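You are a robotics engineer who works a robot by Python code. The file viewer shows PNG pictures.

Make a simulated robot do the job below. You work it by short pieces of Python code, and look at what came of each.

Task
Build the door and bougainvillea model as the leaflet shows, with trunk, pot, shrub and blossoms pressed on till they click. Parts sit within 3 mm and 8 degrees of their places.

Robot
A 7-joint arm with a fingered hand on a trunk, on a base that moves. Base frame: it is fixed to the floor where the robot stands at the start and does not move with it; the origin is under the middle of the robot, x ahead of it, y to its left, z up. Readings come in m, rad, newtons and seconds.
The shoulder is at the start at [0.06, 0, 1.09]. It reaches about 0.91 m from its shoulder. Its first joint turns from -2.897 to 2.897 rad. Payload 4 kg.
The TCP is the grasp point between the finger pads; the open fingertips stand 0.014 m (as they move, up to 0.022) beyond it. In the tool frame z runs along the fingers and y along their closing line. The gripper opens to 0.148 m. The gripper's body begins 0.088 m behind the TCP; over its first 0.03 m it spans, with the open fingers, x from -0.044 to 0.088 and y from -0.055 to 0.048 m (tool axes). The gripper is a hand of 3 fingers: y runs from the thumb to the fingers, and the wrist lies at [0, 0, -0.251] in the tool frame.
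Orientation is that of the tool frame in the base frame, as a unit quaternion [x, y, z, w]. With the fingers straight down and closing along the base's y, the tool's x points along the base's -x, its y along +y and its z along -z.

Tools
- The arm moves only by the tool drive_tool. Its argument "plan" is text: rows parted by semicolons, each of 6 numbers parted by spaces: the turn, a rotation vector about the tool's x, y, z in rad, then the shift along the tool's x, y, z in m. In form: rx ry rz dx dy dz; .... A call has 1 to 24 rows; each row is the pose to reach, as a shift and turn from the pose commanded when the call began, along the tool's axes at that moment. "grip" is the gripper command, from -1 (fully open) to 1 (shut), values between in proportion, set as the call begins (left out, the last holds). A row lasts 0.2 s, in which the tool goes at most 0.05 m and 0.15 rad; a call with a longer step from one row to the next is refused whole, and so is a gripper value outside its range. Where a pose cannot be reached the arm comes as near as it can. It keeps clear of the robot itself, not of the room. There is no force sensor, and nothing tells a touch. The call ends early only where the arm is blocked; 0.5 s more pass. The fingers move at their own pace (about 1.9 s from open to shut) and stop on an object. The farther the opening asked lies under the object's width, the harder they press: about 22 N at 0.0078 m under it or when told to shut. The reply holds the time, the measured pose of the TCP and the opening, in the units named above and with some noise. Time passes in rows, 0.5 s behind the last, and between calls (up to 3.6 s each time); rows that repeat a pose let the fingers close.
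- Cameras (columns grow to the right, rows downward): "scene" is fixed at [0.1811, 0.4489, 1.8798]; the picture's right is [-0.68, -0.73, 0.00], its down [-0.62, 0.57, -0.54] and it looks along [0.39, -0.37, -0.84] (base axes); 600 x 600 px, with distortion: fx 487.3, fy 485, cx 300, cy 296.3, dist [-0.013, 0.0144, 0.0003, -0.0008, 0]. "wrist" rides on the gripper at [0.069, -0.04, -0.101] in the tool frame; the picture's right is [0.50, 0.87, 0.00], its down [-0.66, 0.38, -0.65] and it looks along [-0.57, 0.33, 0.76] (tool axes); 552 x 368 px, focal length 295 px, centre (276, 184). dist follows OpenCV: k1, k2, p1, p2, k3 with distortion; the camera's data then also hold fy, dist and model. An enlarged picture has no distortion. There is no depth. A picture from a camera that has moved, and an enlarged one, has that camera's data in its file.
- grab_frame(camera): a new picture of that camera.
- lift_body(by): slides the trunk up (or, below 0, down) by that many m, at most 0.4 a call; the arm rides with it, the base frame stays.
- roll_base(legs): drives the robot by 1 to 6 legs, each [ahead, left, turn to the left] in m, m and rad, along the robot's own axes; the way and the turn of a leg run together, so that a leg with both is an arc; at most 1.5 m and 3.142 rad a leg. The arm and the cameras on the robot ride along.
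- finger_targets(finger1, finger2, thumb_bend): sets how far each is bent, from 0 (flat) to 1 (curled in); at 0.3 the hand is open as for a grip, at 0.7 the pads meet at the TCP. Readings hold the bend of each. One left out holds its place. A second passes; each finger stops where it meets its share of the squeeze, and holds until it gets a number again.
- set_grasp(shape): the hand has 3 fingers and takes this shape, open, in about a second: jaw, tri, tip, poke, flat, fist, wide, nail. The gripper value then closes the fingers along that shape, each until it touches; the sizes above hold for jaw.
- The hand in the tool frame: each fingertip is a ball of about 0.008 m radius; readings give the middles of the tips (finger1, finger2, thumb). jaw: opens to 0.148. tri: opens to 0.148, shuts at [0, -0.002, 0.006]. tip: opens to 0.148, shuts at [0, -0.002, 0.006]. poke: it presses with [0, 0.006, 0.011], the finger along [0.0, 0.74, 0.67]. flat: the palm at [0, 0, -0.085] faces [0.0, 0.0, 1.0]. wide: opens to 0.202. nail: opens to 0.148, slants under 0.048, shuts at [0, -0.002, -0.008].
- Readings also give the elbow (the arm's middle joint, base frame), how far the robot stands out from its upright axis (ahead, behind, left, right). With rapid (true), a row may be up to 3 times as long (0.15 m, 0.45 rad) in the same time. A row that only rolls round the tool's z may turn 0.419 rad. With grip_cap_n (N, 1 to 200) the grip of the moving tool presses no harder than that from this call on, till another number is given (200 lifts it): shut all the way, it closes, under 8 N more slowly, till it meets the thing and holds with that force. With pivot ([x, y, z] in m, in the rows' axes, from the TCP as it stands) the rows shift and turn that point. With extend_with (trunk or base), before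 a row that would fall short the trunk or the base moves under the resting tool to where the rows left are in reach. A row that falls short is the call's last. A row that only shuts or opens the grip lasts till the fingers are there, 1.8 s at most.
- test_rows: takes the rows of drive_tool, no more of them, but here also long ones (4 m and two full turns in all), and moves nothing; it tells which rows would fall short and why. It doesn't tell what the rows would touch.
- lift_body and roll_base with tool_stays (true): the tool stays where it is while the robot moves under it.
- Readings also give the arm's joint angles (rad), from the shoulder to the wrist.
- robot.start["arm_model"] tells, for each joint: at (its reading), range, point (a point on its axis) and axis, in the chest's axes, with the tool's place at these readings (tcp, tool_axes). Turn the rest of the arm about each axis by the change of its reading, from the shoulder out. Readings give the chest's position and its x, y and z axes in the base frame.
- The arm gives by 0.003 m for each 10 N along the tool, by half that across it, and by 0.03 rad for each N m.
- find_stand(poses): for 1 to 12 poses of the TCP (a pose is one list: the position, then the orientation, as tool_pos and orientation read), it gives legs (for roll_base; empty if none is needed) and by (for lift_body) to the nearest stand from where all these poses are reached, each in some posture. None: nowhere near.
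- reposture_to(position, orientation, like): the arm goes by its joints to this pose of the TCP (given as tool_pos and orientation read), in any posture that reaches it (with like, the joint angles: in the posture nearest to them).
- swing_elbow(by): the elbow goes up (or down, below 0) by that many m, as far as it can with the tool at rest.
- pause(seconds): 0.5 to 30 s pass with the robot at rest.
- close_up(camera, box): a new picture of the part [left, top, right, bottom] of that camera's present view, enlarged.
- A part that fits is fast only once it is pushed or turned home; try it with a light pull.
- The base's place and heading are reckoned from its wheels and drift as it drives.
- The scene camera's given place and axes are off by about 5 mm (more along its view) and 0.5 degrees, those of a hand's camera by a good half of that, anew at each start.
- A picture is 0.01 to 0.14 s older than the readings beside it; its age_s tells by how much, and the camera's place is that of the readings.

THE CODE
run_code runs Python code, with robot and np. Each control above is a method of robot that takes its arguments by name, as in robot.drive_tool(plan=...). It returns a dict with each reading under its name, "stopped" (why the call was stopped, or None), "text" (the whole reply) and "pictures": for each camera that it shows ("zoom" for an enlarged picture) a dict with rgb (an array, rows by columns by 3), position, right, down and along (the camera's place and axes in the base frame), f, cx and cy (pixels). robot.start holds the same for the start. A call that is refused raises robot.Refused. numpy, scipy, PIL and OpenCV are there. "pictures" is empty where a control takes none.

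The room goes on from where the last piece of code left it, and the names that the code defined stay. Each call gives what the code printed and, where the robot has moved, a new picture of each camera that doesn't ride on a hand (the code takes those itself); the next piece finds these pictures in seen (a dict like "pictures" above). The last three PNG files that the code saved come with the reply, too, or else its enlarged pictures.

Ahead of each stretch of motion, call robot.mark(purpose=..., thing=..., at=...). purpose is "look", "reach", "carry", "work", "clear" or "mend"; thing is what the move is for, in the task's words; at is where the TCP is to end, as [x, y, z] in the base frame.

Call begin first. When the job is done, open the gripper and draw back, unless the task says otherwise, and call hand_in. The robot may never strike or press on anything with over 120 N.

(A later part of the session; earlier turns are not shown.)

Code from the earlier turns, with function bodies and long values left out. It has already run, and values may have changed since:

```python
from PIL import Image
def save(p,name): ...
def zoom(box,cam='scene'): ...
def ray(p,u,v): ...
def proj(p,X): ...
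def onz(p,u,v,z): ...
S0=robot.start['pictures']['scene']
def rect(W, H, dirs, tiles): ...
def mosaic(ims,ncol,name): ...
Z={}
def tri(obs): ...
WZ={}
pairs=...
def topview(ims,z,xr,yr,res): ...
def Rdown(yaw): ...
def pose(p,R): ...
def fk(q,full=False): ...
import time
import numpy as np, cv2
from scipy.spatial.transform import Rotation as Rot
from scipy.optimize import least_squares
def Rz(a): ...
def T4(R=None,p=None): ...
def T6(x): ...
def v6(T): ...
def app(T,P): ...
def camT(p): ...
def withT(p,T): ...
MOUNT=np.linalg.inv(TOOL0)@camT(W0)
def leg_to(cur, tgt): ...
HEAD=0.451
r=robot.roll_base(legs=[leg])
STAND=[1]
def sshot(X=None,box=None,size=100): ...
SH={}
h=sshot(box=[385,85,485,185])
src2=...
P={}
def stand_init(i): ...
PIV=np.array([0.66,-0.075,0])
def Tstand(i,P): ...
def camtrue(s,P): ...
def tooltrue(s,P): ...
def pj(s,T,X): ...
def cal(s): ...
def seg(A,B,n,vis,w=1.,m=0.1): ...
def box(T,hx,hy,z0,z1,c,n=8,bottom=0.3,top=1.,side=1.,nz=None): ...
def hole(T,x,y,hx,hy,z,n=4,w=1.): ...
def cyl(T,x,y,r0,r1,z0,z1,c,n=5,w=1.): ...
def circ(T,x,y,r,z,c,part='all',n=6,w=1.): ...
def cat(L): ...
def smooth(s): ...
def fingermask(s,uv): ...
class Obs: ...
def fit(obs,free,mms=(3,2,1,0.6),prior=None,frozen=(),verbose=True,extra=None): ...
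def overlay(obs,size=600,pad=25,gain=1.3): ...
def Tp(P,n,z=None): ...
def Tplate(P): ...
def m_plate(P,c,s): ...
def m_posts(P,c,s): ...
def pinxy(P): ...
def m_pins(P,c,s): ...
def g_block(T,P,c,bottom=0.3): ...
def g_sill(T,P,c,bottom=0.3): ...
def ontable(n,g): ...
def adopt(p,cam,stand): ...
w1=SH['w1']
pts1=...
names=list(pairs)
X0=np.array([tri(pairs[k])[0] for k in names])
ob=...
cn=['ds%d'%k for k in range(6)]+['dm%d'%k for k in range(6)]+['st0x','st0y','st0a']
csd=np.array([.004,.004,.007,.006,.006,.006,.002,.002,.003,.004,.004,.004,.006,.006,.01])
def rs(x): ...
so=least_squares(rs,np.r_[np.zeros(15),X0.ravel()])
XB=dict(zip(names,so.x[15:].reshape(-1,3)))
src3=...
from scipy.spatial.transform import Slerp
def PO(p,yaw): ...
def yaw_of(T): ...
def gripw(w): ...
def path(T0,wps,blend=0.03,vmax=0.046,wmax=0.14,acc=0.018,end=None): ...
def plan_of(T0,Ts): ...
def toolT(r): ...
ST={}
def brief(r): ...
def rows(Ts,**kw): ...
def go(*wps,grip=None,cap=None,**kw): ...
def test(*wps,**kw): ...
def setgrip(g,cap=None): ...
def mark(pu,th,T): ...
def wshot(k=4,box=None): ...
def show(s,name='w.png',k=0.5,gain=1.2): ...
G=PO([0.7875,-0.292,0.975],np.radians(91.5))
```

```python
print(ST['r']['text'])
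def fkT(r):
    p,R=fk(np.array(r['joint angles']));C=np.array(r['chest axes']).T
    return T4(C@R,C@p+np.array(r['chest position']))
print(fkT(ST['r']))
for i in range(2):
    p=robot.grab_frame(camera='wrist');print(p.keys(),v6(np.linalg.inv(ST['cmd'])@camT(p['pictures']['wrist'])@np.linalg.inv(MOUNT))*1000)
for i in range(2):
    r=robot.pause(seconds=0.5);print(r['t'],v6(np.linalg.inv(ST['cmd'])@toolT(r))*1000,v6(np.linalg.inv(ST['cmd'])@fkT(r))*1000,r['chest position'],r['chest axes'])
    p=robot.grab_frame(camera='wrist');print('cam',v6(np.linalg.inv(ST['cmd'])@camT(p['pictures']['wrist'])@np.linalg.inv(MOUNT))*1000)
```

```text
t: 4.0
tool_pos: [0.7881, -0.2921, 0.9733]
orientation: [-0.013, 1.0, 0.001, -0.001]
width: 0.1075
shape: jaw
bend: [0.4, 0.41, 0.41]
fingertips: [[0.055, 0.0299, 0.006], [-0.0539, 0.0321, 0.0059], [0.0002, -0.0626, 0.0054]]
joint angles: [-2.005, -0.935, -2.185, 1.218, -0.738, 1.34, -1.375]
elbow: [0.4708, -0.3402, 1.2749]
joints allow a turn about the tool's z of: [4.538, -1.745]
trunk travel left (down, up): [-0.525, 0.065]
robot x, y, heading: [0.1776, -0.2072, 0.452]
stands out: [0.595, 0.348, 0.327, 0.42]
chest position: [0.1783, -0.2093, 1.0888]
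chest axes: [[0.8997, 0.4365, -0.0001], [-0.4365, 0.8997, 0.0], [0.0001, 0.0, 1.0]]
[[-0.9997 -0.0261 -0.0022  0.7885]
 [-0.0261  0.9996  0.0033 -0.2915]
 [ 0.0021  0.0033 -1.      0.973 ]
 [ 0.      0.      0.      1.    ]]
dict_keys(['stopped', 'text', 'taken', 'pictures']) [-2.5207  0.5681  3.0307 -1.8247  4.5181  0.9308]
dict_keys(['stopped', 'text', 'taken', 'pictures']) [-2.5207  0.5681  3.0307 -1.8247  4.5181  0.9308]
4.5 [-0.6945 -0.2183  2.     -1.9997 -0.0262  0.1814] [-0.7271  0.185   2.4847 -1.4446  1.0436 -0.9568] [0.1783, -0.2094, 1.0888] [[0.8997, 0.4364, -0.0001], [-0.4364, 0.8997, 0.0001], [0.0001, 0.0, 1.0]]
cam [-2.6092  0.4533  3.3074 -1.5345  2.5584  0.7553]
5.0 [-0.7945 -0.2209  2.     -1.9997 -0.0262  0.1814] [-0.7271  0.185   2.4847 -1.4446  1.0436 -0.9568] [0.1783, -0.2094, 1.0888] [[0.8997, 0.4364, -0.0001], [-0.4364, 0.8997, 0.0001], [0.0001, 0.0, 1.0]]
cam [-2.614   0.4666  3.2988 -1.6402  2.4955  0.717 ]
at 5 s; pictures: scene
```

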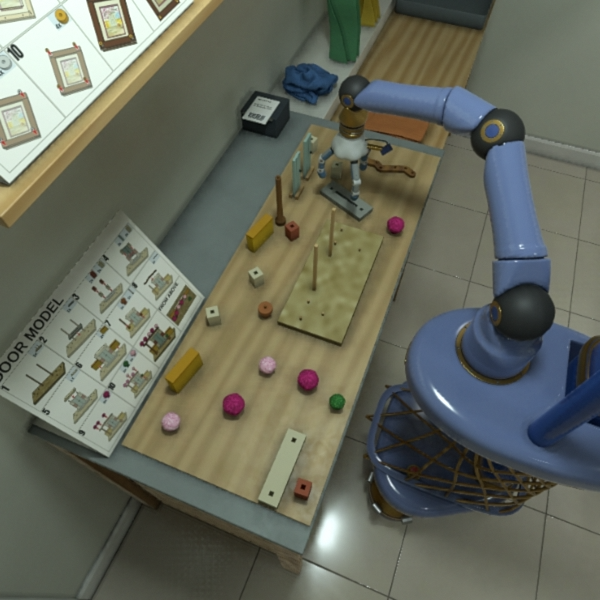

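```python
SH['w2']=wshot()
def camtrue(s,P):
    if s['cam']=='scene': return s['T']@T6(np.array([P['ds%d'%k] for k in range(6)]))
    return tooltrue(s,P)@MOUNT@T6(np.array([P['dm%d'%k] for k in range(6)]))
def tooltrue(s,P):
    T=Tstand(s['stand'],P)@s['tool']
    if 'id' in s: T=T@T6(np.array([P['c%s_%d'%(s['id'],k)] for k in range(6)]))
    return T
PRI={}
for k in range(6):
    PRI['ds%d'%k]=(0,[.004,.004,.007,.006,.006,.006][k]);PRI['dm%d'%k]=(0,[.002,.002,.003,.004,.004,.004][k])
def giveid(s,i,sp=0.0007,sr=0.0015):
    s['id']=i
    for k in range(6): P.setdefault('c%s_%d'%(i,k),0.);PRI['c%s_%d'%(i,k)]=(0,sp if k<3 else sr)
    return ['c%s_%d'%(i,k) for k in range(6)]
for k in 'abcd': giveid(SH['w0'+k],'w0')
giveid(SH['w1'],'w1');giveid(SH['w2'],'w2')
# finger masks: everything near the hand model
def setmask(s,polys):
    m=np.zeros((736,1104),np.uint8)
    for p in polys: cv2.fillPoly(m,[np.array(p,np.int32)],1)
    s['mask']=cv2.dilate(m,np.ones((9,9),np.uint8))
setmask(SH['w1'],[[(0,736),(0,270),(55,130),(90,75),(150,70),(205,100),(220,150),(190,210),(190,350),(285,670),(305,736)],[(510,736),(518,520),(550,497),(588,520),(596,736)],[(810,736),(835,650),(925,350),(915,210),(885,150),(920,80),(990,70),(1050,130),(1104,290),(1104,736)]])
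setmask(SH['w2'],[[(0,736),(0,255),(75,255),(165,200),(170,165),(240,122),(300,140),(320,190),(275,260),(155,375),(275,650),(305,736)],[(512,736),(518,480),(550,458),(590,480),(596,736)],[(810,736),(838,630),(945,350),(865,250),(788,200),(805,140),(850,120),(980,150),(1050,250),(1104,255),(1104,736)]])
def bp(s,u,v,z): return onz(cal(s),u,v,z)
P.update(zt=0.8665,plh=0.020,pla=HEAD-np.pi/2,plhx=0.169,plhy=0.079,pd=0.055,pw=0.004,ph=0.175,w1=0.095,w2=0.144,pinr=0.003,pinh=0.012,pinh2=0.010,bw=0.014,bh=0.042,hw=0.005,shx=0.075,shy=0.028,sh=0.016,shw=0.005,slx=0.04,sly=0.005)
mid=(XB['wr1']+XB['wl1']+XB['wr2']+XB['wl2'])/4;P['plx'],P['ply']=mid[:2]
P['pla']=float(np.arctan2(*(XB['wr2']-XB['wl2'])[[1,0]]))
Ti=np.linalg.inv(Tplate(P))
for k in XB: print(k,app(Ti,XB[k])*1000)
P['plo']=float(np.mean([app(Ti,XB[k])[1] for k in ('c_nr','c_nl','c_fr','c_fl')]))
P['trx'],P['try']=app(Ti,XB['tr_pin'])[:2];P['ptx'],P['pty']=app(Ti,XB['pot_pin'])[:2]
def from2(n,s,a,b,z,off=0):
    A=bp(s,*a,z);B=bp(s,*b,z);c=(A+B)/2;P[n+'x'],P[n+'y']=c[:2];P[n+'a']=float(np.arctan2(*(B-A)[[1,0]]))+off;print(n,c,np.linalg.norm(B-A),np.degrees(P[n+'a']))
from2('sill',SH['sbranch'],(218,505),(40,381),0.8825)
from2('rA',SH['swall'],(328,365),(414,369),0.9085,np.pi/4)
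from2('cA',SH['sb3'],(347,128),(440,144),0.9085,np.pi/4)
from2('cB',SH['sb3'],(94,348),(176,391),0.9085,np.pi/4)
from2('cC',SH['sdoor'],(498,243),(545,292),0.9085,np.pi/4)
from2('rB',SH['sb6'],(351,345),(406,462),0.9085,np.pi/4)
OB={}
def addobs(sn,items):
    for nm,fn in items: OB[sn,nm]=Obs(SH[sn],fn)
PL=[('plate',m_plate),('posts',m_posts),('pins',m_pins)]
bl=lambda n:(n,ontable(n,g_block))
sl_=('sill',ontable('sill',g_sill))
addobs('w1',PL+[sl_,bl('rA'),bl('cA'),bl('cB')]);addobs('w0a',PL);addobs('w0b',PL);addobs('w0c',[PL[1],bl('rA')]);addobs('w0d',[sl_])
addobs('sbase1',PL);addobs('sbase2',PL);addobs('sbranch',[sl_,bl('cC')]);addobs('swall',[bl('rA')]);addobs('sb3',[bl('cA'),bl('cB')]);addobs('sb6',[bl('rB')])
addobs('w2',[PL[0],PL[2],sl_,bl('rA'),bl('cC')])
def ov(sn,names=None,**k): return overlay([o for (a,b),o in OB.items() if a==sn and (names is None or b in names)],**k)
mosaic([ov('w1',size=900),ov('w2',size=900)],2,'m.png')
```

```text
c_nr [ 168.8477 -108.662     0.4037]
c_nl [-167.7221 -109.7452   -0.9196]
c_fr [168.0936  48.3813   0.9497]
c_fl [-169.7659   47.6785   -0.755 ]
c_nl_b [-167.5346 -109.6983  -19.4351]
pot_pin [100.0348 -64.8252   9.7178]
wr2 [145.2535  -0.0927  11.8334]
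wr1 [95.7391  0.2058 11.3914]
tr_pin [-114.2863  -43.8751    8.1079]
wl1 [-95.7053  -0.0204  10.1432]
wl2 [-145.2873   -0.0927    9.4108]
postR [ 55.6797   0.6226 174.5557]
red [ 95.1796 119.6619  22.3405]
sillh [242.6329 -24.8168  -3.3074]
sill [ 0.7886 -0.3037  0.8825] 0.11165214021282813 2.2829242960249374
rA [ 0.8004 -0.1098  0.9085] 0.037587652516276236 -91.23464795701041
cA [0.7508 0.0558 0.9085] 0.0391213007581994 -99.59097294187306
cB [0.7343 0.2008 0.9085] 0.038733261990213964 -117.83721992026896
cC [ 0.8832 -0.3615  0.9085] 0.03974896793659708 214.21651367409316
rB [0.3087 0.3122 0.9085] 0.039214871596682445 208.2003898086049
at 5 s; pictures: m.png
```

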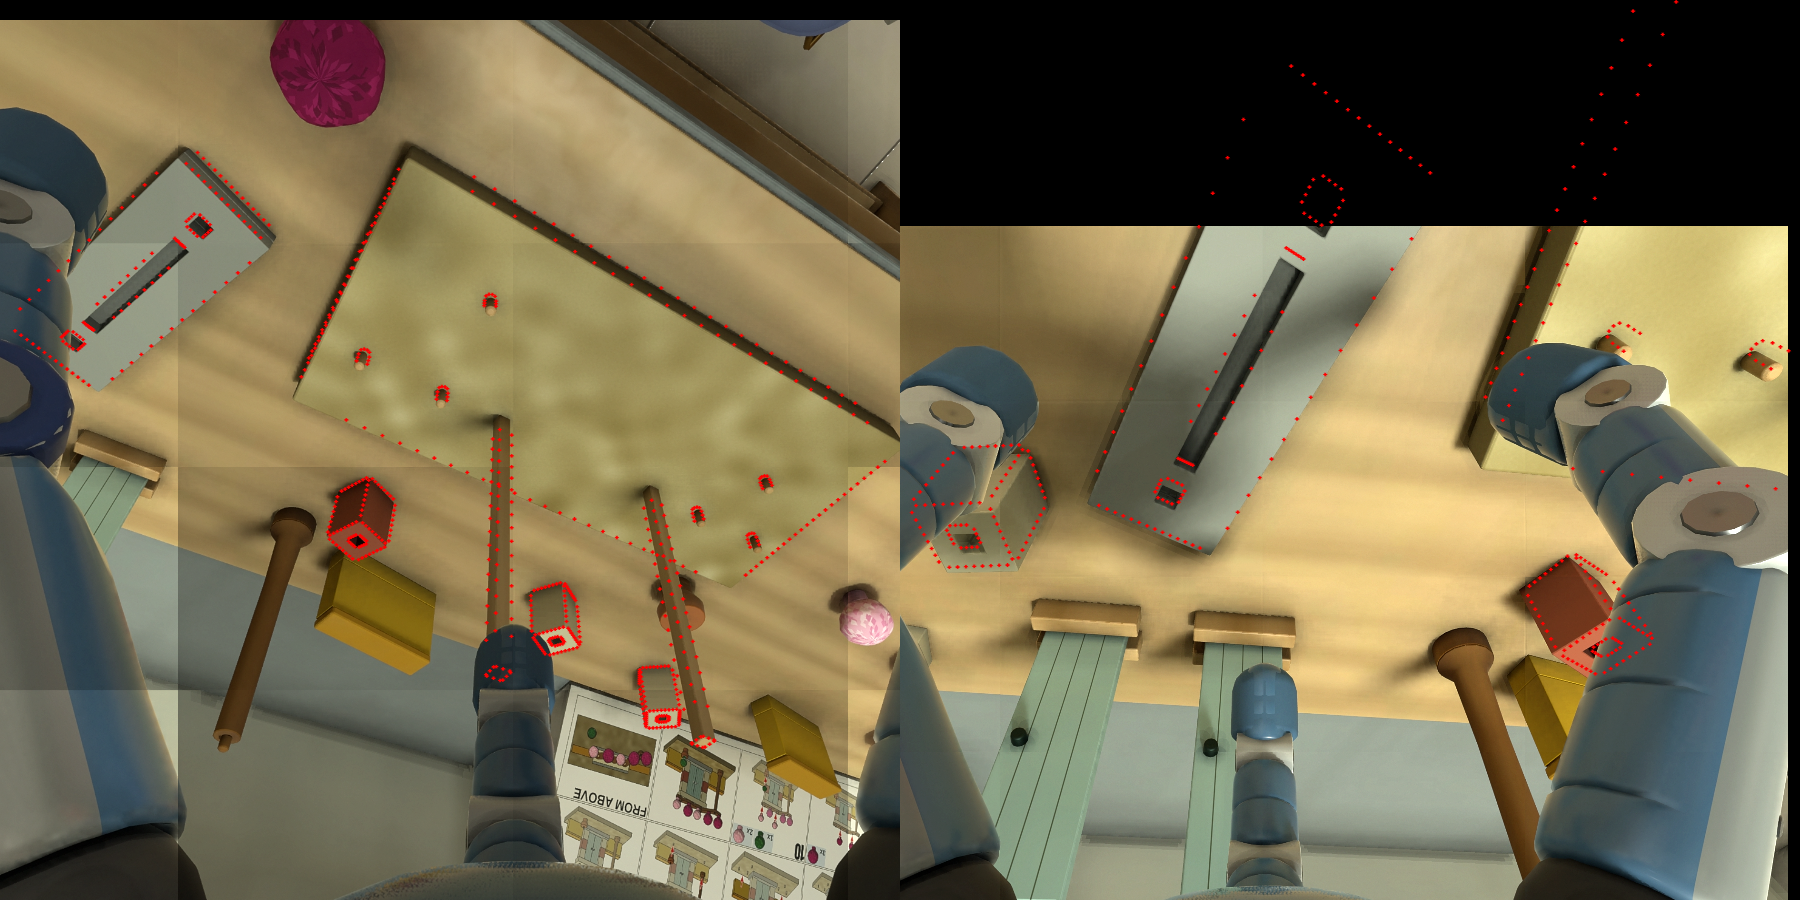

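```python
cam_p=['ds%d'%k for k in range(6)]+['dm%d'%k for k in range(6)]
PRI.update(st0x=(0,0.006),st0y=(0,0.006),st0a=(0,0.01))
pl_p=['zt','plh','plx','ply','pla','plo','plhx','plhy','pd','pw','ph','w1','w2','pinr','trx','try','ptx','pty']
ob_p=[n+k for n in ('sill','rA','cA','cB','cC','rB') for k in 'xya']+['bw','bh','hw','shx','shy','sh','shw','slx','sly']
cid=lambda *ids:['c%s_%d'%(i,k) for i in ids for k in range(6)]
P['pd']=0.0557
o1=[o for k,o in OB.items() if k[0]!='w2']
t0=time.time()
fit(o1,cam_p+['st0x','st0y','st0a']+pl_p+ob_p,mms=(2.5,1.5),prior=PRI);print(time.time()-t0)
o2=[o for k,o in OB.items() if k[0]=='w2']
fit(o2,cid('w2'),mms=(6,4,2,1),prior={})
mosaic([ov('w1',size=900),ov('w2',size=900)],2,'m.png')
```

```text
ds0=3.68(2.77)  ds1=0.49(2.40)  ds2=-3.07(5.61)  ds3=-3.64(0.27)  ds4=-0.60(1.42)  ds5=0.09(2.22)  dm0=-0.25(1.84)  dm1=0.47(1.89)  dm2=1.34(2.51)  dm3=-1.26(0.28)  dm4=-0.34(1.72)  dm5=3.68(1.99)  st0x=0.11(1.43)  st0y=3.74(1.00)  st0a=4.70(0.27)  zt=862.94(3.06)  plh=21.36(0.14)  plx=653.70(1.98)  ply=-72.10(2.10)  pla=-1130.45(2.63)  plo=-30.56(0.17)  plhx=169.91(0.94)  plhy=79.54(0.44)  pd=56.08(0.31)  pw=3.74(0.02)  ph=175.44(0.98)  w1=96.26(0.54)  w2=146.38(0.81)  pinr=2.90(0.03)  trx=-115.35(0.65)  try=-44.10(0.26)  ptx=100.38(0.56)  pty=-65.05(0.37)  sillx=791.95(2.40)  silly=-301.77(2.20)  silla=35.65(2.68)  rAx=804.05(2.39)  rAy=-107.72(2.19)  rAa=-1674.80(3.76)  cAx=754.32(2.28)  cAy=58.56(2.51)  cAa=-1722.61(4.01)  cBx=738.12(2.34)  cBy=204.28(3.03)  cBa=-2063.35(3.81)  cCx=886.84(2.79)  cCy=-359.02(2.42)  cCa=3726.44(4.84)  rBx=310.53(2.56)  rBy=315.69(3.37)  rBa=3639.36(4.01)  bw=13.88(0.08)  bh=42.68(0.25)  hw=4.50(0.03)  shx=75.01(0.42)  shy=27.88(0.16)  sh=15.56(0.11)  shw=4.49(0.04)  slx=40.76(0.23)  sly=4.55(0.04)
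med|res| mm, n: [(0.14, 142), (0.15, 104), (0.21, 60), (0.05, 102), (0.09, 88), (0.1, 67), (0.13, 88), (0.17, 65), (0.25, 11), (0.14, 30), (0.22, 55), (0.25, 8), (0.12, 30), (0.22, 42), (0.07, 62), (0.07, 78), (0.16, 64), (0.07, 120), (0.18, 30), (0.13, 88), (0.05, 41), (0.16, 30), (0.05, 140), (0.11, 88), (0.05, 88), (0.07, 88), (0.07, 88), (0.06, 88)]
19.589014291763306
cw2_0=1.89(0.07)  cw2_1=-0.24(0.03)  cw2_2=-0.19(0.05)  cw2_3=-2.09(0.33)  cw2_4=-1.28(0.69)  cw2_5=-1.73(0.17)
med|res| mm, n: [(0.48, 17), (0.07, 17), (0.04, 101), (0.09, 59), (0.15, 64)]
at 5 s; pictures: m.png
```

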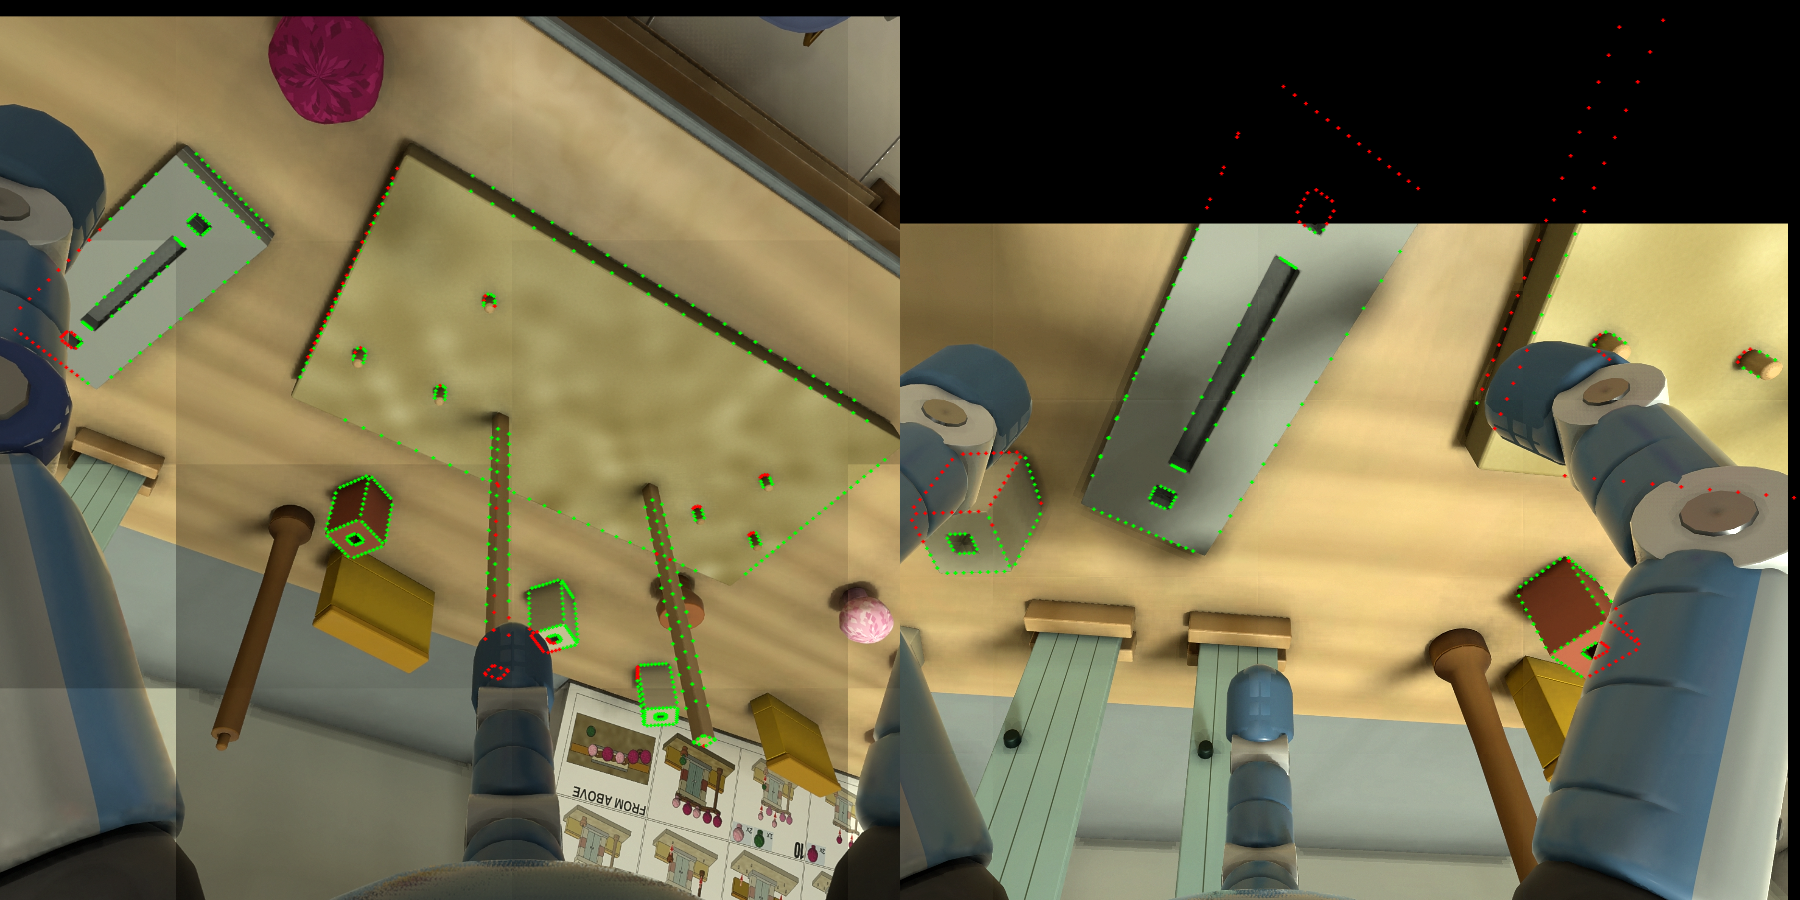

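```python
P['plh']=0.020
fit(list(OB.values()),cam_p+['st0x','st0y','st0a']+pl_p+ob_p+cid('w0','w1','w2'),mms=(1.2,0.6),prior=PRI)
mosaic([ov('w2',['sill'],size=700),ov('sbase1',['posts'],size=700),ov('sbase2',size=700),ov('w1',['posts'],size=700)],2,'m.png')
s=SH['w2'];Image.fromarray(s['rgb'][0:800,600:1500]).save('a.png')
```

```text
ds0=2.87(2.68)  ds1=1.06(2.20)  ds2=-6.30(3.87)  ds3=-3.52(0.26)  ds4=-0.73(1.23)  ds5=0.47(1.92)  dm0=-0.94(1.45)  dm1=-0.03(1.66)  dm2=0.82(2.21)  dm3=-0.53(0.94)  dm4=0.59(1.68)  dm5=3.63(1.86)  st0x=0.19(1.51)  st0y=3.52(1.35)  st0a=4.85(1.82)  zt=861.66(2.55)  plh=21.14(0.10)  plx=654.62(1.69)  ply=-72.01(1.85)  pla=-1130.63(2.27)  plo=-30.58(0.10)  plhx=170.56(0.52)  plhy=79.84(0.24)  pd=56.31(0.17)  pw=3.75(0.02)  ph=176.19(0.54)  w1=96.61(0.30)  w2=146.91(0.45)  pinr=2.93(0.02)  trx=-115.82(0.36)  try=-44.22(0.16)  ptx=100.72(0.31)  pty=-65.38(0.22)  sillx=793.23(1.65)  silly=-302.45(1.63)  silla=34.96(2.30)  rAx=805.48(1.76)  rAy=-107.71(1.87)  rAa=-1673.86(2.99)  cAx=755.64(1.88)  cAy=59.18(2.15)  cAa=-1722.97(3.86)  cBx=739.40(2.07)  cBy=205.44(2.47)  cBa=-2068.31(3.58)  cCx=888.56(1.77)  cCy=-359.99(1.68)  cCa=3711.94(3.31)  rBx=310.20(2.40)  rBy=317.43(2.74)  rBa=3638.50(3.89)  bw=13.92(0.04)  bh=42.77(0.14)  hw=4.51(0.02)  shx=75.26(0.23)  shy=28.03(0.09)  sh=15.61(0.08)  shw=4.52(0.03)  slx=40.91(0.13)  sly=4.55(0.03)  cw0_0=-0.00(0.70)  cw0_1=0.05(0.70)  cw0_2=-0.31(0.45)  cw0_3=-0.37(0.88)  cw0_4=0.00(0.92)  cw0_5=-0.18(1.48)  cw1_0=-0.24(0.62)  cw1_1=-0.11(0.62)  cw1_2=0.44(0.44)  cw1_3=-0.03(0.87)  cw1_4=-2.14(0.91)  cw1_5=0.61(1.04)  cw2_0=0.16(0.63)  cw2_1=-0.03(0.62)  cw2_2=-0.09(0.52)  cw2_3=-0.03(0.91)  cw2_4=2.30(1.03)  cw2_5=-0.14(1.04)
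med|res| mm, n: [(0.13, 142), (0.12, 104), (0.17, 60), (0.06, 102), (0.09, 88), (0.08, 67), (0.1, 88), (0.21, 64), (0.23, 11), (0.1, 30), (0.2, 54), (0.18, 8), (0.19, 30), (0.26, 42), (0.06, 62), (0.07, 76), (0.11, 64), (0.07, 120), (0.14, 30), (0.1, 88), (0.04, 41), (0.11, 30), (0.06, 140), (0.11, 88), (0.05, 88), (0.07, 88), (0.08, 88), (0.06, 88), (0.18, 17), (0.06, 17), (0.04, 101), (0.06, 59), (0.1, 64)]
at 5 s; pictures: m.png, a.png
```

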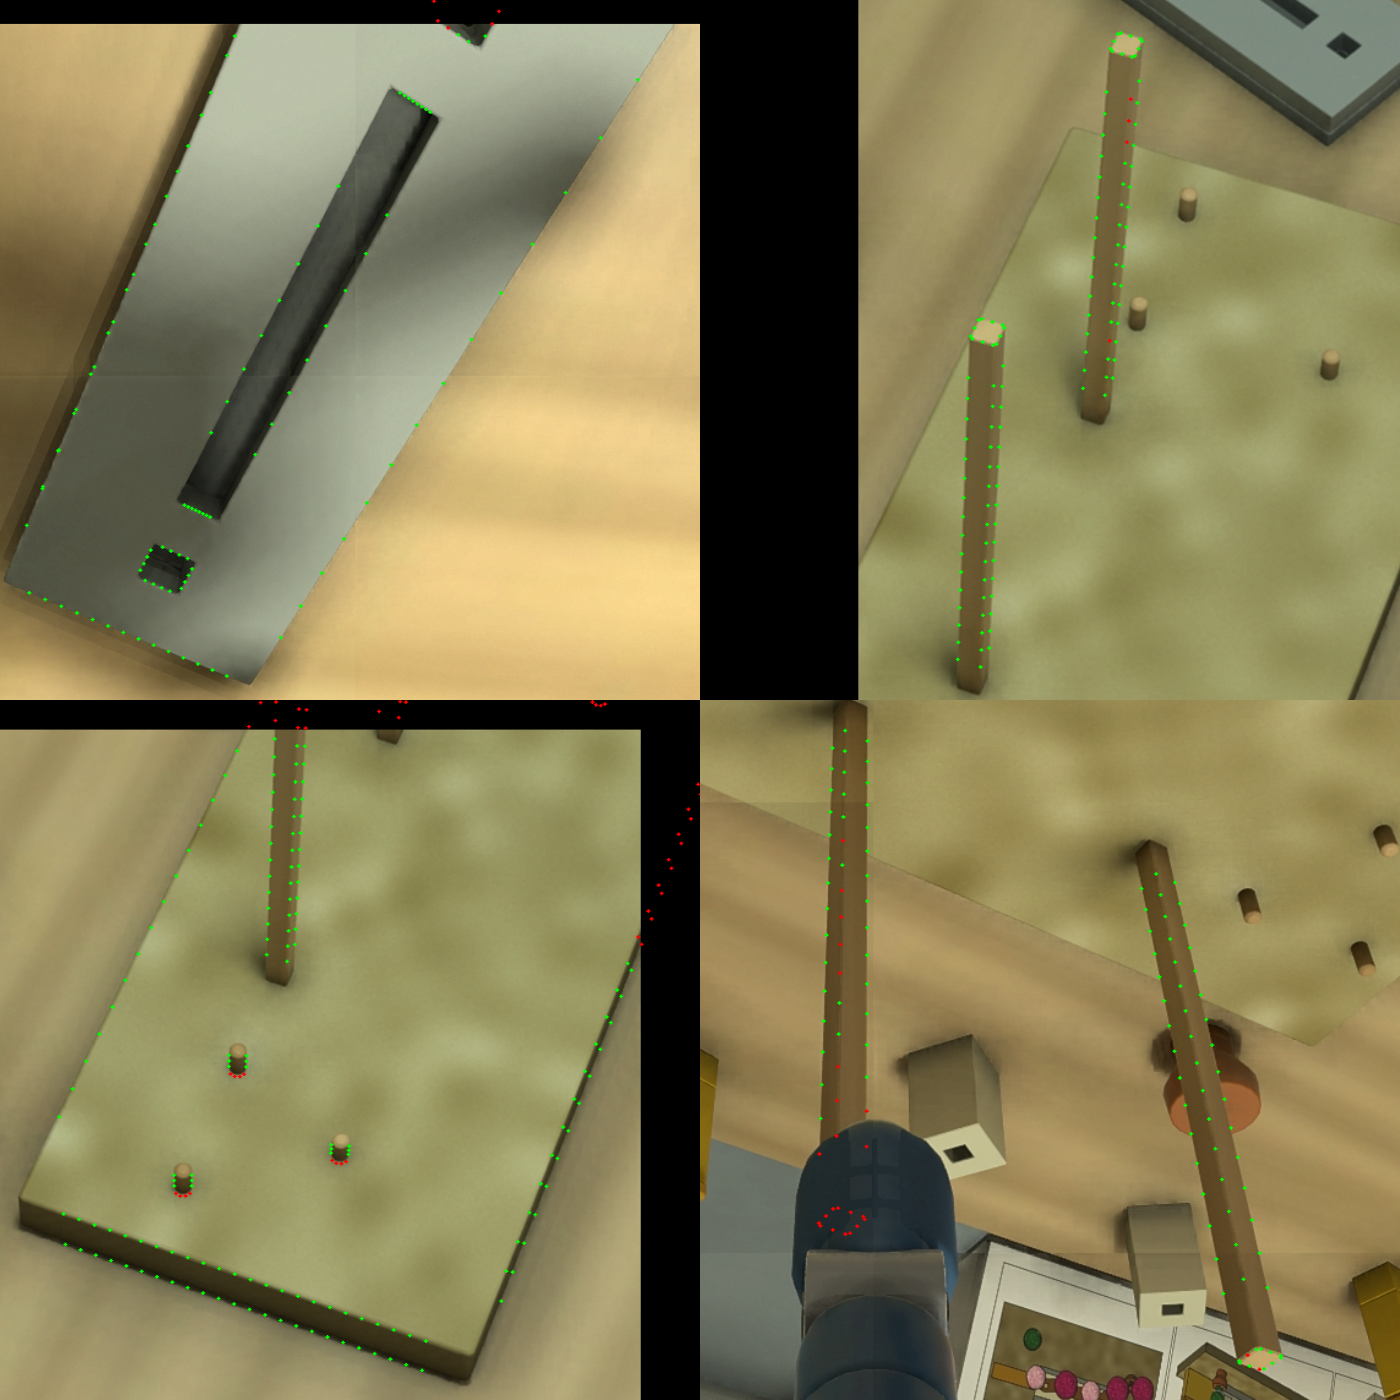

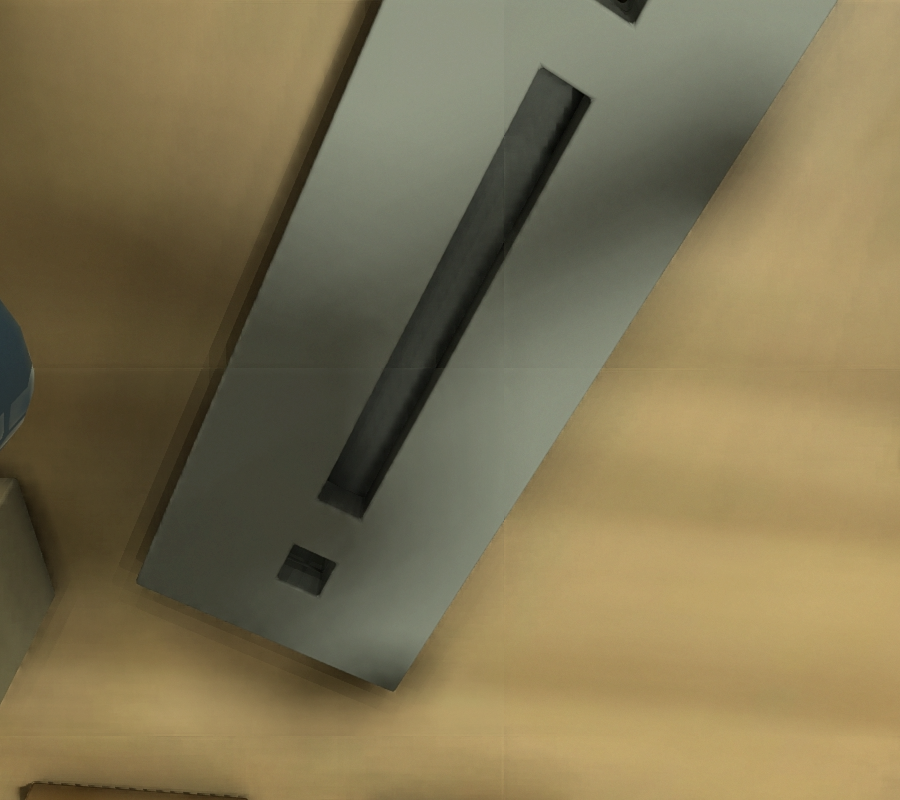

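```python
def err_of(s): return np.linalg.inv(s['cmd'])@tooltrue(s,P)
def aim(T,s): return T@np.linalg.inv(err_of(s))
def ydir(a): return np.array([np.cos(a),np.sin(a),0])
ya=P['silla']+np.pi/2
Gd=PO(np.array([P['sillx'],P['silly'],P['zt']+0.0168])+0.012*ydir(ya),ya)
G=aim(Gd,SH['w2']);print(G,v6(err_of(SH['w2']))*1000)
mark('reach','grey door sill',G)
up=G.copy();up[2,3]+=0.04
go(up,G)
SH['w3']=wshot();show(SH['w3']);print(v6(np.linalg.inv(Gd)@SH['w3']['tool'])*1000)
SH['s3']=sshot(G[:3,3]+[0,0,0.02],size=80);save(SH['s3'],'a.png')
```

```text
[[-0.9994 -0.0355  0.0049  0.7904]
 [-0.0355  0.9994 -0.0015 -0.291 ]
 [-0.0048 -0.0017 -1.      0.8817]
 [ 0.      0.      0.      1.    ]] [-2.4567  0.4382  3.2087 -1.6695  4.7966  0.5795]
t 6.1 pos [0.7915, -0.2921, 0.8832] w 0.1075 q [-2.002, -1.068, -2.211, 1.299, -0.864, 1.183, -1.309] elbow [0.4887, -0.3538, 1.233] stopped None
["joints allow a turn about the tool's z of: [4.363, -1.745]"]
[-0.244  -0.3797 -5.8065  0.4827 -3.9845  0.2538]
at 6 s; pictures: scene, w.png, a.png
```

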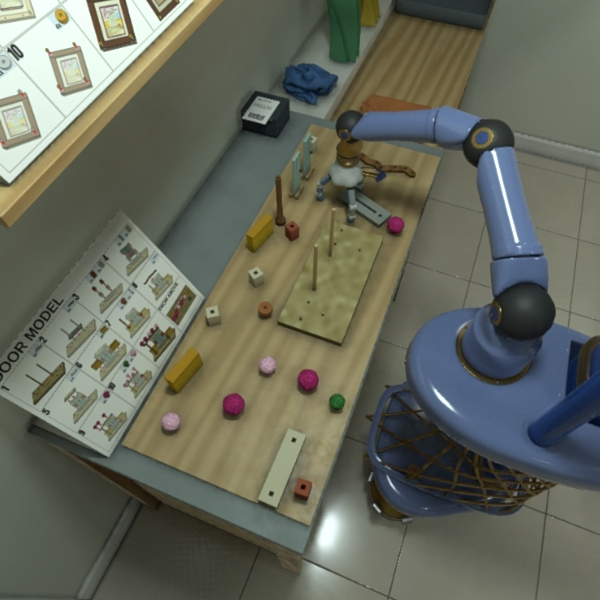

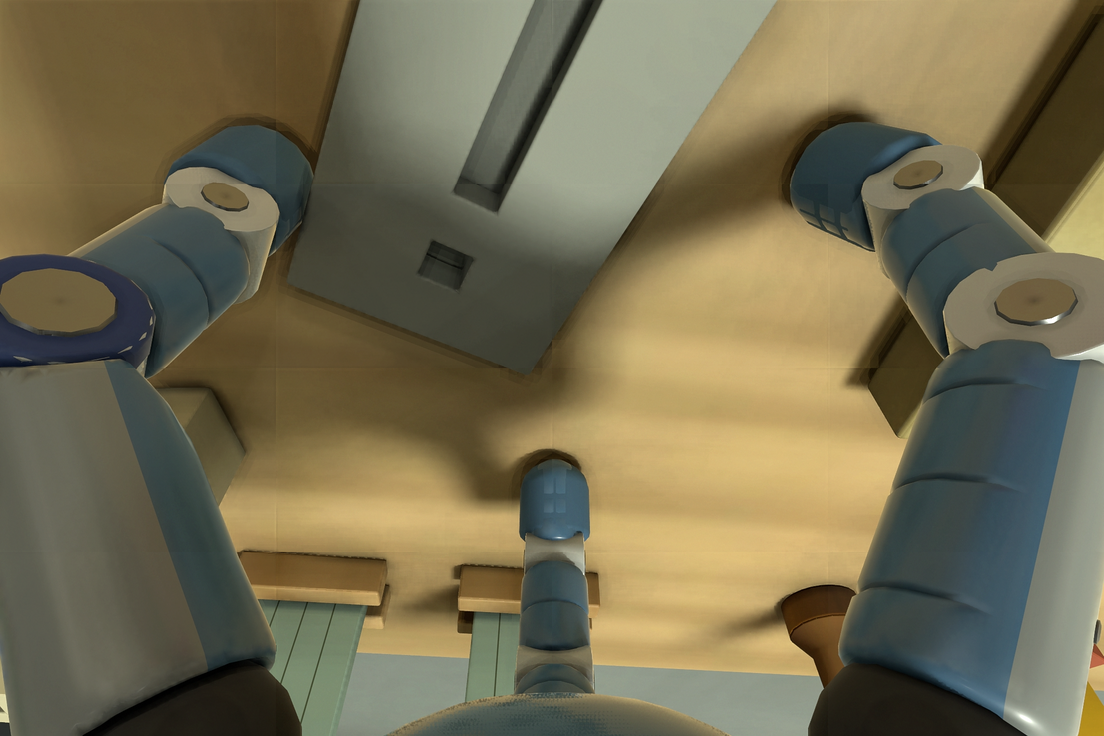

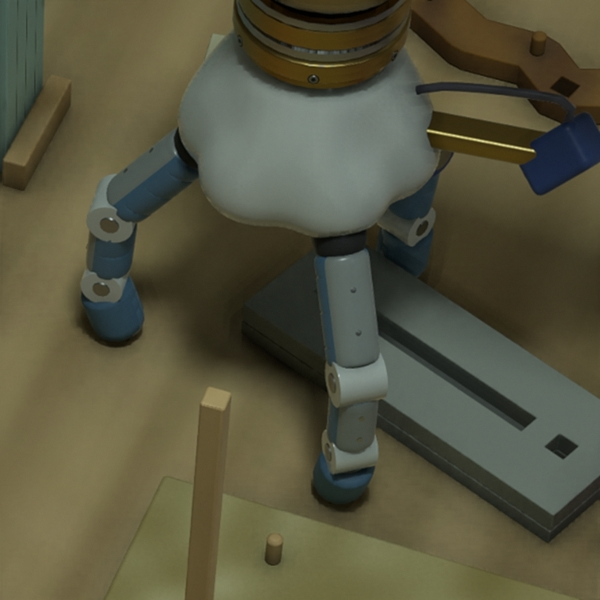

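```python
print(ST['r']['text'])
old={k:P['sill'+k] for k in 'xya'}
SH['s3b']=sshot(box=[320,160,420,260])
giveid(SH['w3'],'w3');SH['w3']['mask']=SH['w2']['mask']
s=SH['w3']
print(bp(s,445*2,265*2,P['zt']+P['sh']),bp(SH['s3'],563,447,P['zt']+P['sh']),old)
A=bp(s,445*2,265*2,P['zt']+P['sh']);B=bp(SH['s3'],563,447,P['zt']+P['sh']);print(np.linalg.norm(A-B))
P['sill2x'],P['sill2y']=((A+B)/2)[:2];P['sill2a']=float(np.arctan2(*(A-B)[[1,0]]))
addobs('w3',[PL[0],('sill',ontable('sill2',g_sill)),bl('cC')]);addobs('s3b',[('sill',ontable('sill2',g_sill)),PL[0],PL[2]])
fit([o for k,o in OB.items() if k[0] in('w3','s3b')],['sill2x','sill2y','sill2a']+cid('w3'),mms=(3,2,1,0.6),prior={})
mosaic([ov('w3',size=800),ov('s3b',size=800)],2,'m.png');save(SH['s3b'],'a.png')
```

```text
t: 6.1
tool_pos: [0.7915, -0.2921, 0.8832]
orientation: [-0.018, 1.0, -0.001, 0.002]
width: 0.1075
shape: jaw
bend: [0.4, 0.4, 0.41]
fingertips: [[0.0553, 0.0323, 0.0061], [-0.0539, 0.0321, 0.0059], [0.0002, -0.0626, 0.0054]]
joint angles: [-2.002, -1.068, -2.211, 1.299, -0.864, 1.183, -1.309]
elbow: [0.4887, -0.3538, 1.233]
joints allow a turn about the tool's z of: [4.363, -1.745]
trunk travel left (down, up): [-0.525, 0.065]
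robot x, y, heading: [0.1776, -0.2072, 0.452]
stands out: [0.597, 0.348, 0.327, 0.421]
chest position: [0.1786, -0.2096, 1.0903]
chest axes: [[0.8997, 0.4364, 0.0003], [-0.4364, 0.8997, -0.0001], [-0.0003, 0.0, 1.0]]
[ 0.7926 -0.3184  0.8773] [ 0.6853 -0.3254  0.8773] {'x': np.float64(0.7932342914247607), 'y': np.float64(-0.30245251824325087), 'a': np.float64(0.03495616553244173)}
0.10751683687281753
sill2x=742.22(0.04)  sill2y=-322.11(0.05)  sill2a=58.79(0.80)  cw3_0=-8.31(0.09)  cw3_1=-0.51(0.06)  cw3_2=3.10(0.09)  cw3_3=-38.94(2.45)  cw3_4=15.24(1.87)  cw3_5=11.82(0.73)
med|res| mm, n: [(0.43, 5), (0.13, 56), (0.34, 16), (0.13, 134), (0.17, 32), (0.15, 30)]
at 6 s; pictures: m.png, a.png
```

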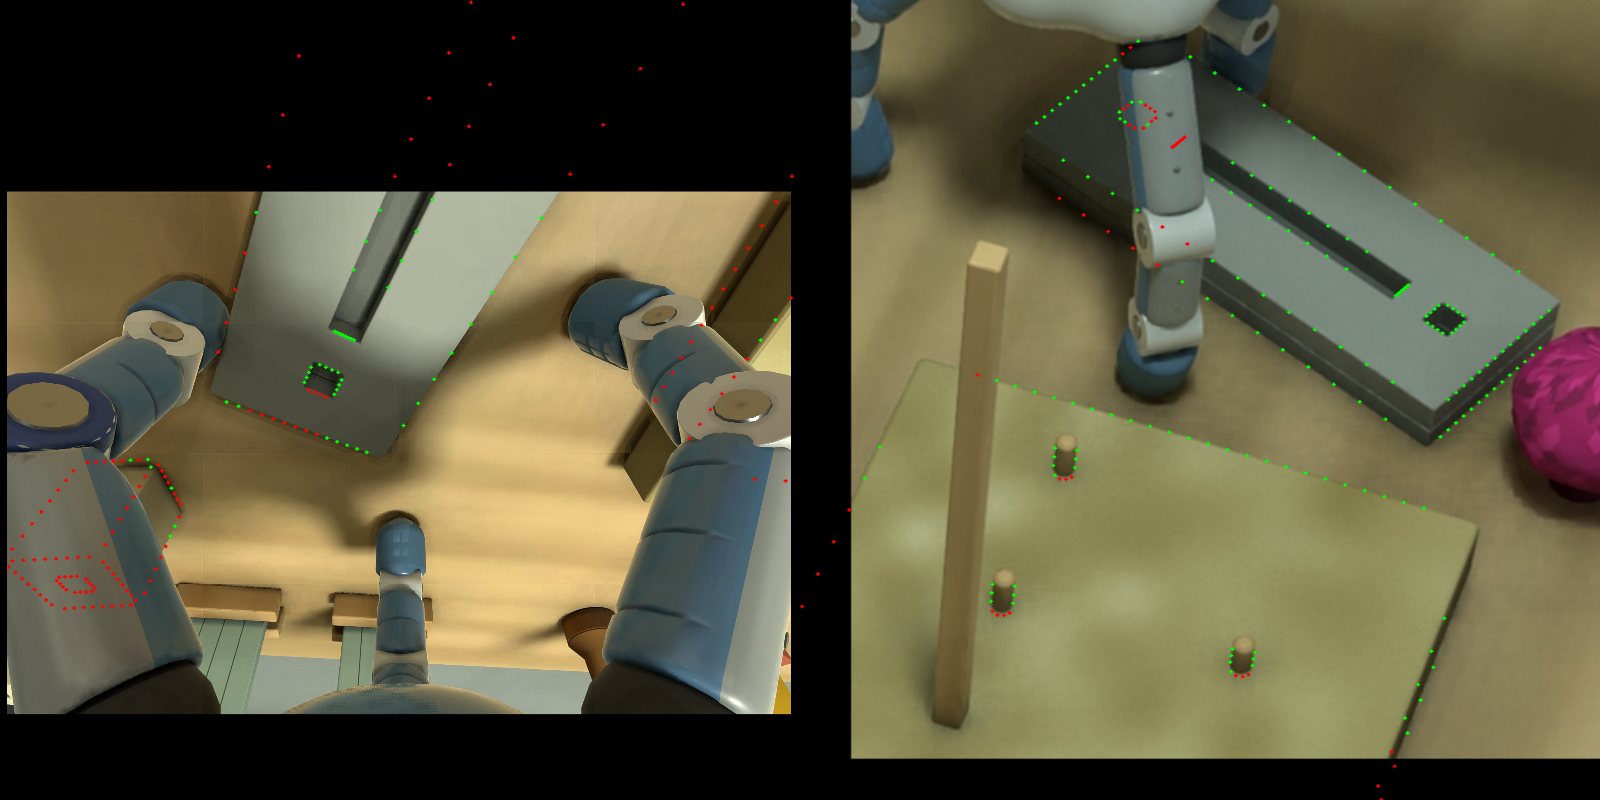

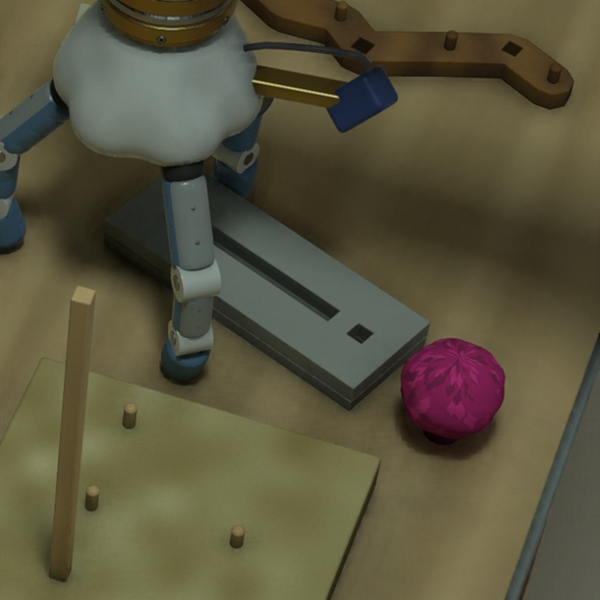

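```python
for k in cid('w3'): P[k]=0.
def crop(s,c,h,size=500,gain=1.4):
    k=size/(2*h);o0=np.array(c)-h;M=np.array([[k,0,-k*(o0[0]-0.5)-0.5],[0,k,-k*(o0[1]-0.5)-0.5]])
    im=cv2.warpAffine(np.asarray(s['rgb']),M,(size,size),flags=cv2.INTER_CUBIC);return np.ascontiguousarray(np.clip(im*gain,0,255).astype(np.uint8)),(lambda uv:(np.asarray(uv)-o0)*k-0.5)
def ballpic(s,X,r=0.008,h=0.03,more=()):
    T=camtrue(s,P);c=pj(s,T,X);dep=(X-T[:3,3])@T[:3,2];im,m=crop(s,c,h*s['f']/dep)
    d=X-T[:3,3];d/=np.linalg.norm(d);e1=np.cross(d,[0,0,1]);e1/=np.linalg.norm(e1);e2=np.cross(d,e1);a=np.linspace(0,2*np.pi,40)
    pts=m(pj(s,T,X+r*(np.cos(a)[:,None]*e1+np.sin(a)[:,None]*e2)));cv2.polylines(im,[np.round(pts).astype(np.int32)],True,(255,0,0),1)
    for Y in (X,np.r_[X[:2],P['zt']])+tuple(more): cv2.circle(im,tuple(np.round(m(pj(s,T,Y))).astype(int).tolist()),2,(255,255,0),-1)
    return im
tips=app(tooltrue(SH['w3'],P),SH['w3']['tips']);print(tips)
mosaic([ballpic(s,X) for s in (SH['w3'],SH['s3']) for X in tips],3,'m.png')
mosaic([ov('w3',size=900)],1,'a.png')
```

```text
[[ 0.7367 -0.2605  0.8779]
 [ 0.8458 -0.2569  0.8786]
 [ 0.7951 -0.3534  0.8789]]
at 6 s; pictures: m.png, a.png
```

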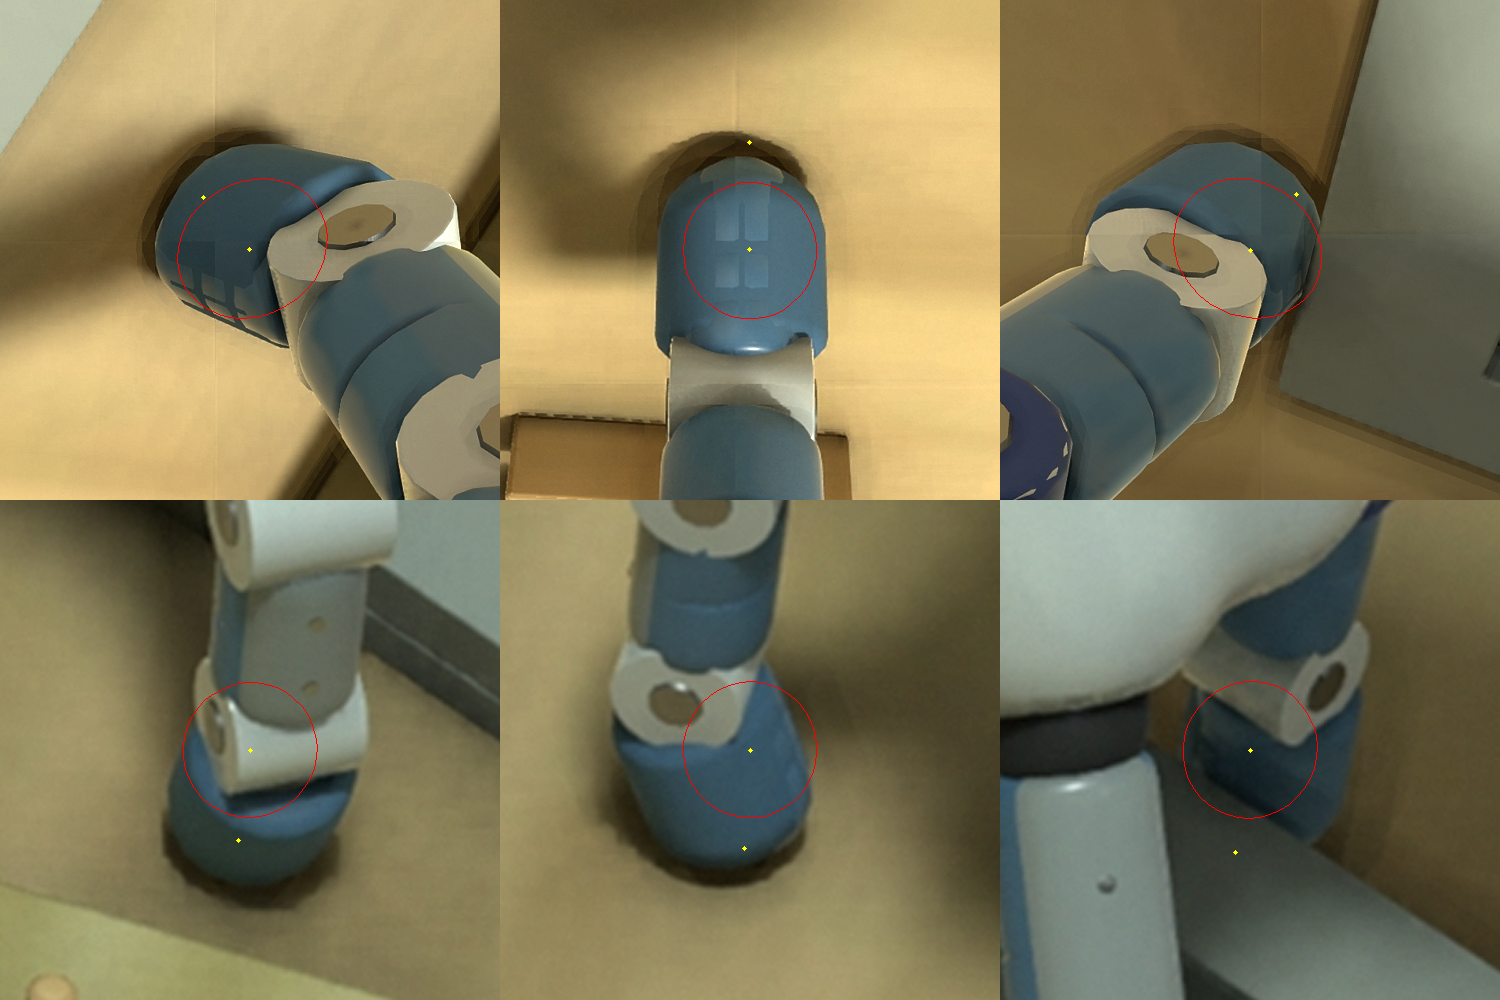

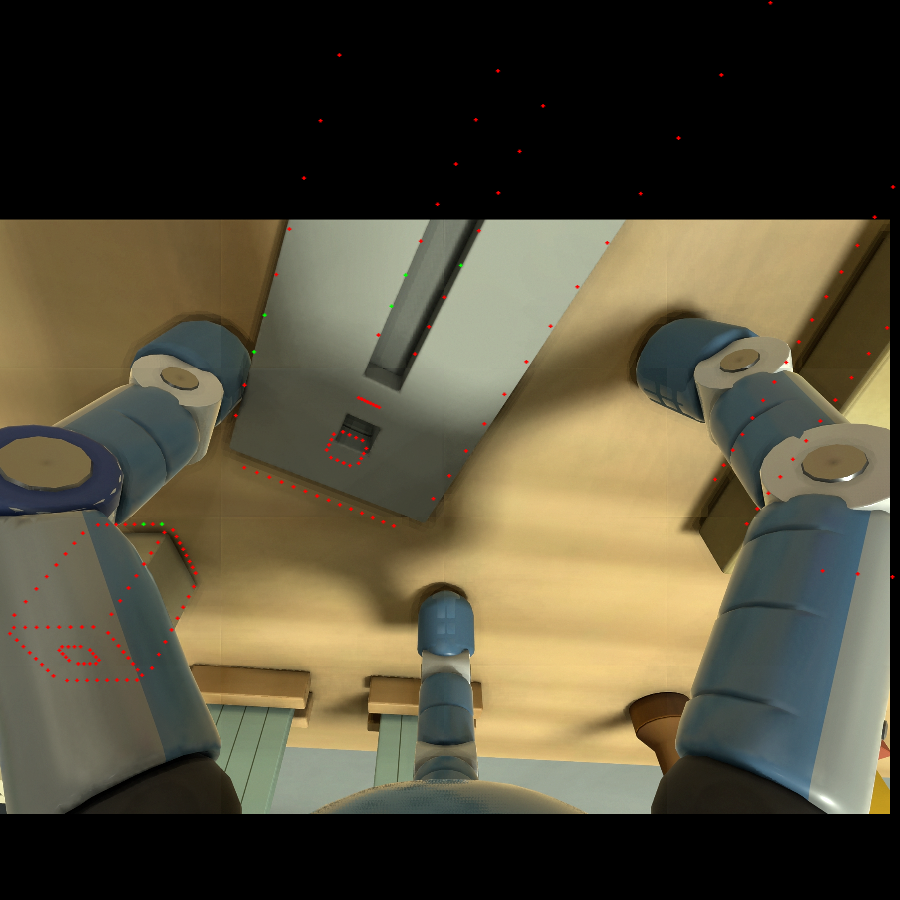

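```python
s=SH['w3']
# sill from the scene only
fit([OB['s3b','sill']],['sill2x','sill2y','sill2a'],mms=(2,1,0.6))
addobs('s3',[('sill',ontable('sill2',g_sill))])
Ts=Tp(P,'sill2');h=P['sh']
mp=[((P['shx'],-P['shy'],h),(288,284)),((P['shx'],P['shy'],h),(533,373)),((P['pd'],0,h),(445,265)),((P['slx'],-P['sly'],h),(453,190)),((P['slx'],P['sly'],h),(497,212))]
pts=[(app(Ts,np.array(a)),np.array(b)*2) for a,b in mp]
Tl=Tplate(P);pts+=[(app(Tl,np.array([P['plhx'],P['plo']+P['plhy'],-P['plh']])),np.array([868,385])*2),(app(Tl,np.array([P['plhx'],P['plo']+P['plhy'],0])),np.array([898,438])*2)]
for X,q in pts: print(pj(s,camtrue(s,P),X)-q, (bp(s,*q,X[2])-X)*1000)
Tc=Tp(P,'cC');print([ (pj(s,camtrue(s,P),app(Tc,np.array([a*P['bw'],b*P['bw'],0])))/2).round(0) for a in(-1,1) for b in (-1,1)])
Image.fromarray(np.clip(s['rgb'][600:1472,200:1300]*1.4,0,255).astype(np.uint8)).save('a.png')
mosaic([ov('s3b',['sill'],size=700),overlay([OB['s3','sill']],size=700)],2,'m.png')
```

```text
sill2x=742.23(0.04)  sill2y=-322.30(0.04)  sill2a=51.35(1.12)
med|res| mm, n: [(0.05, 135)]
[-24.9262  21.5781] [-4.2033  1.5254  0.    ]
[-50.4125  27.0612] [-7.1362  3.0079  0.    ]
[-32.0886  36.0648] [-5.8554  1.0149  0.    ]
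[-34.5465  50.3979] [-6.5008  0.6191  0.    ]
[-37.6666  46.8893] [-6.4799  0.7938  0.    ]
[-17.3506 -33.8772] [2.9476 7.2771 0.    ]
[-10.6131 -28.0743] [2.6341 5.531  0.    ]
[array([248., 444.]), array([159., 444.]), array([213., 377.]), array([114., 378.])]
at 6 s; pictures: a.png, m.png
```

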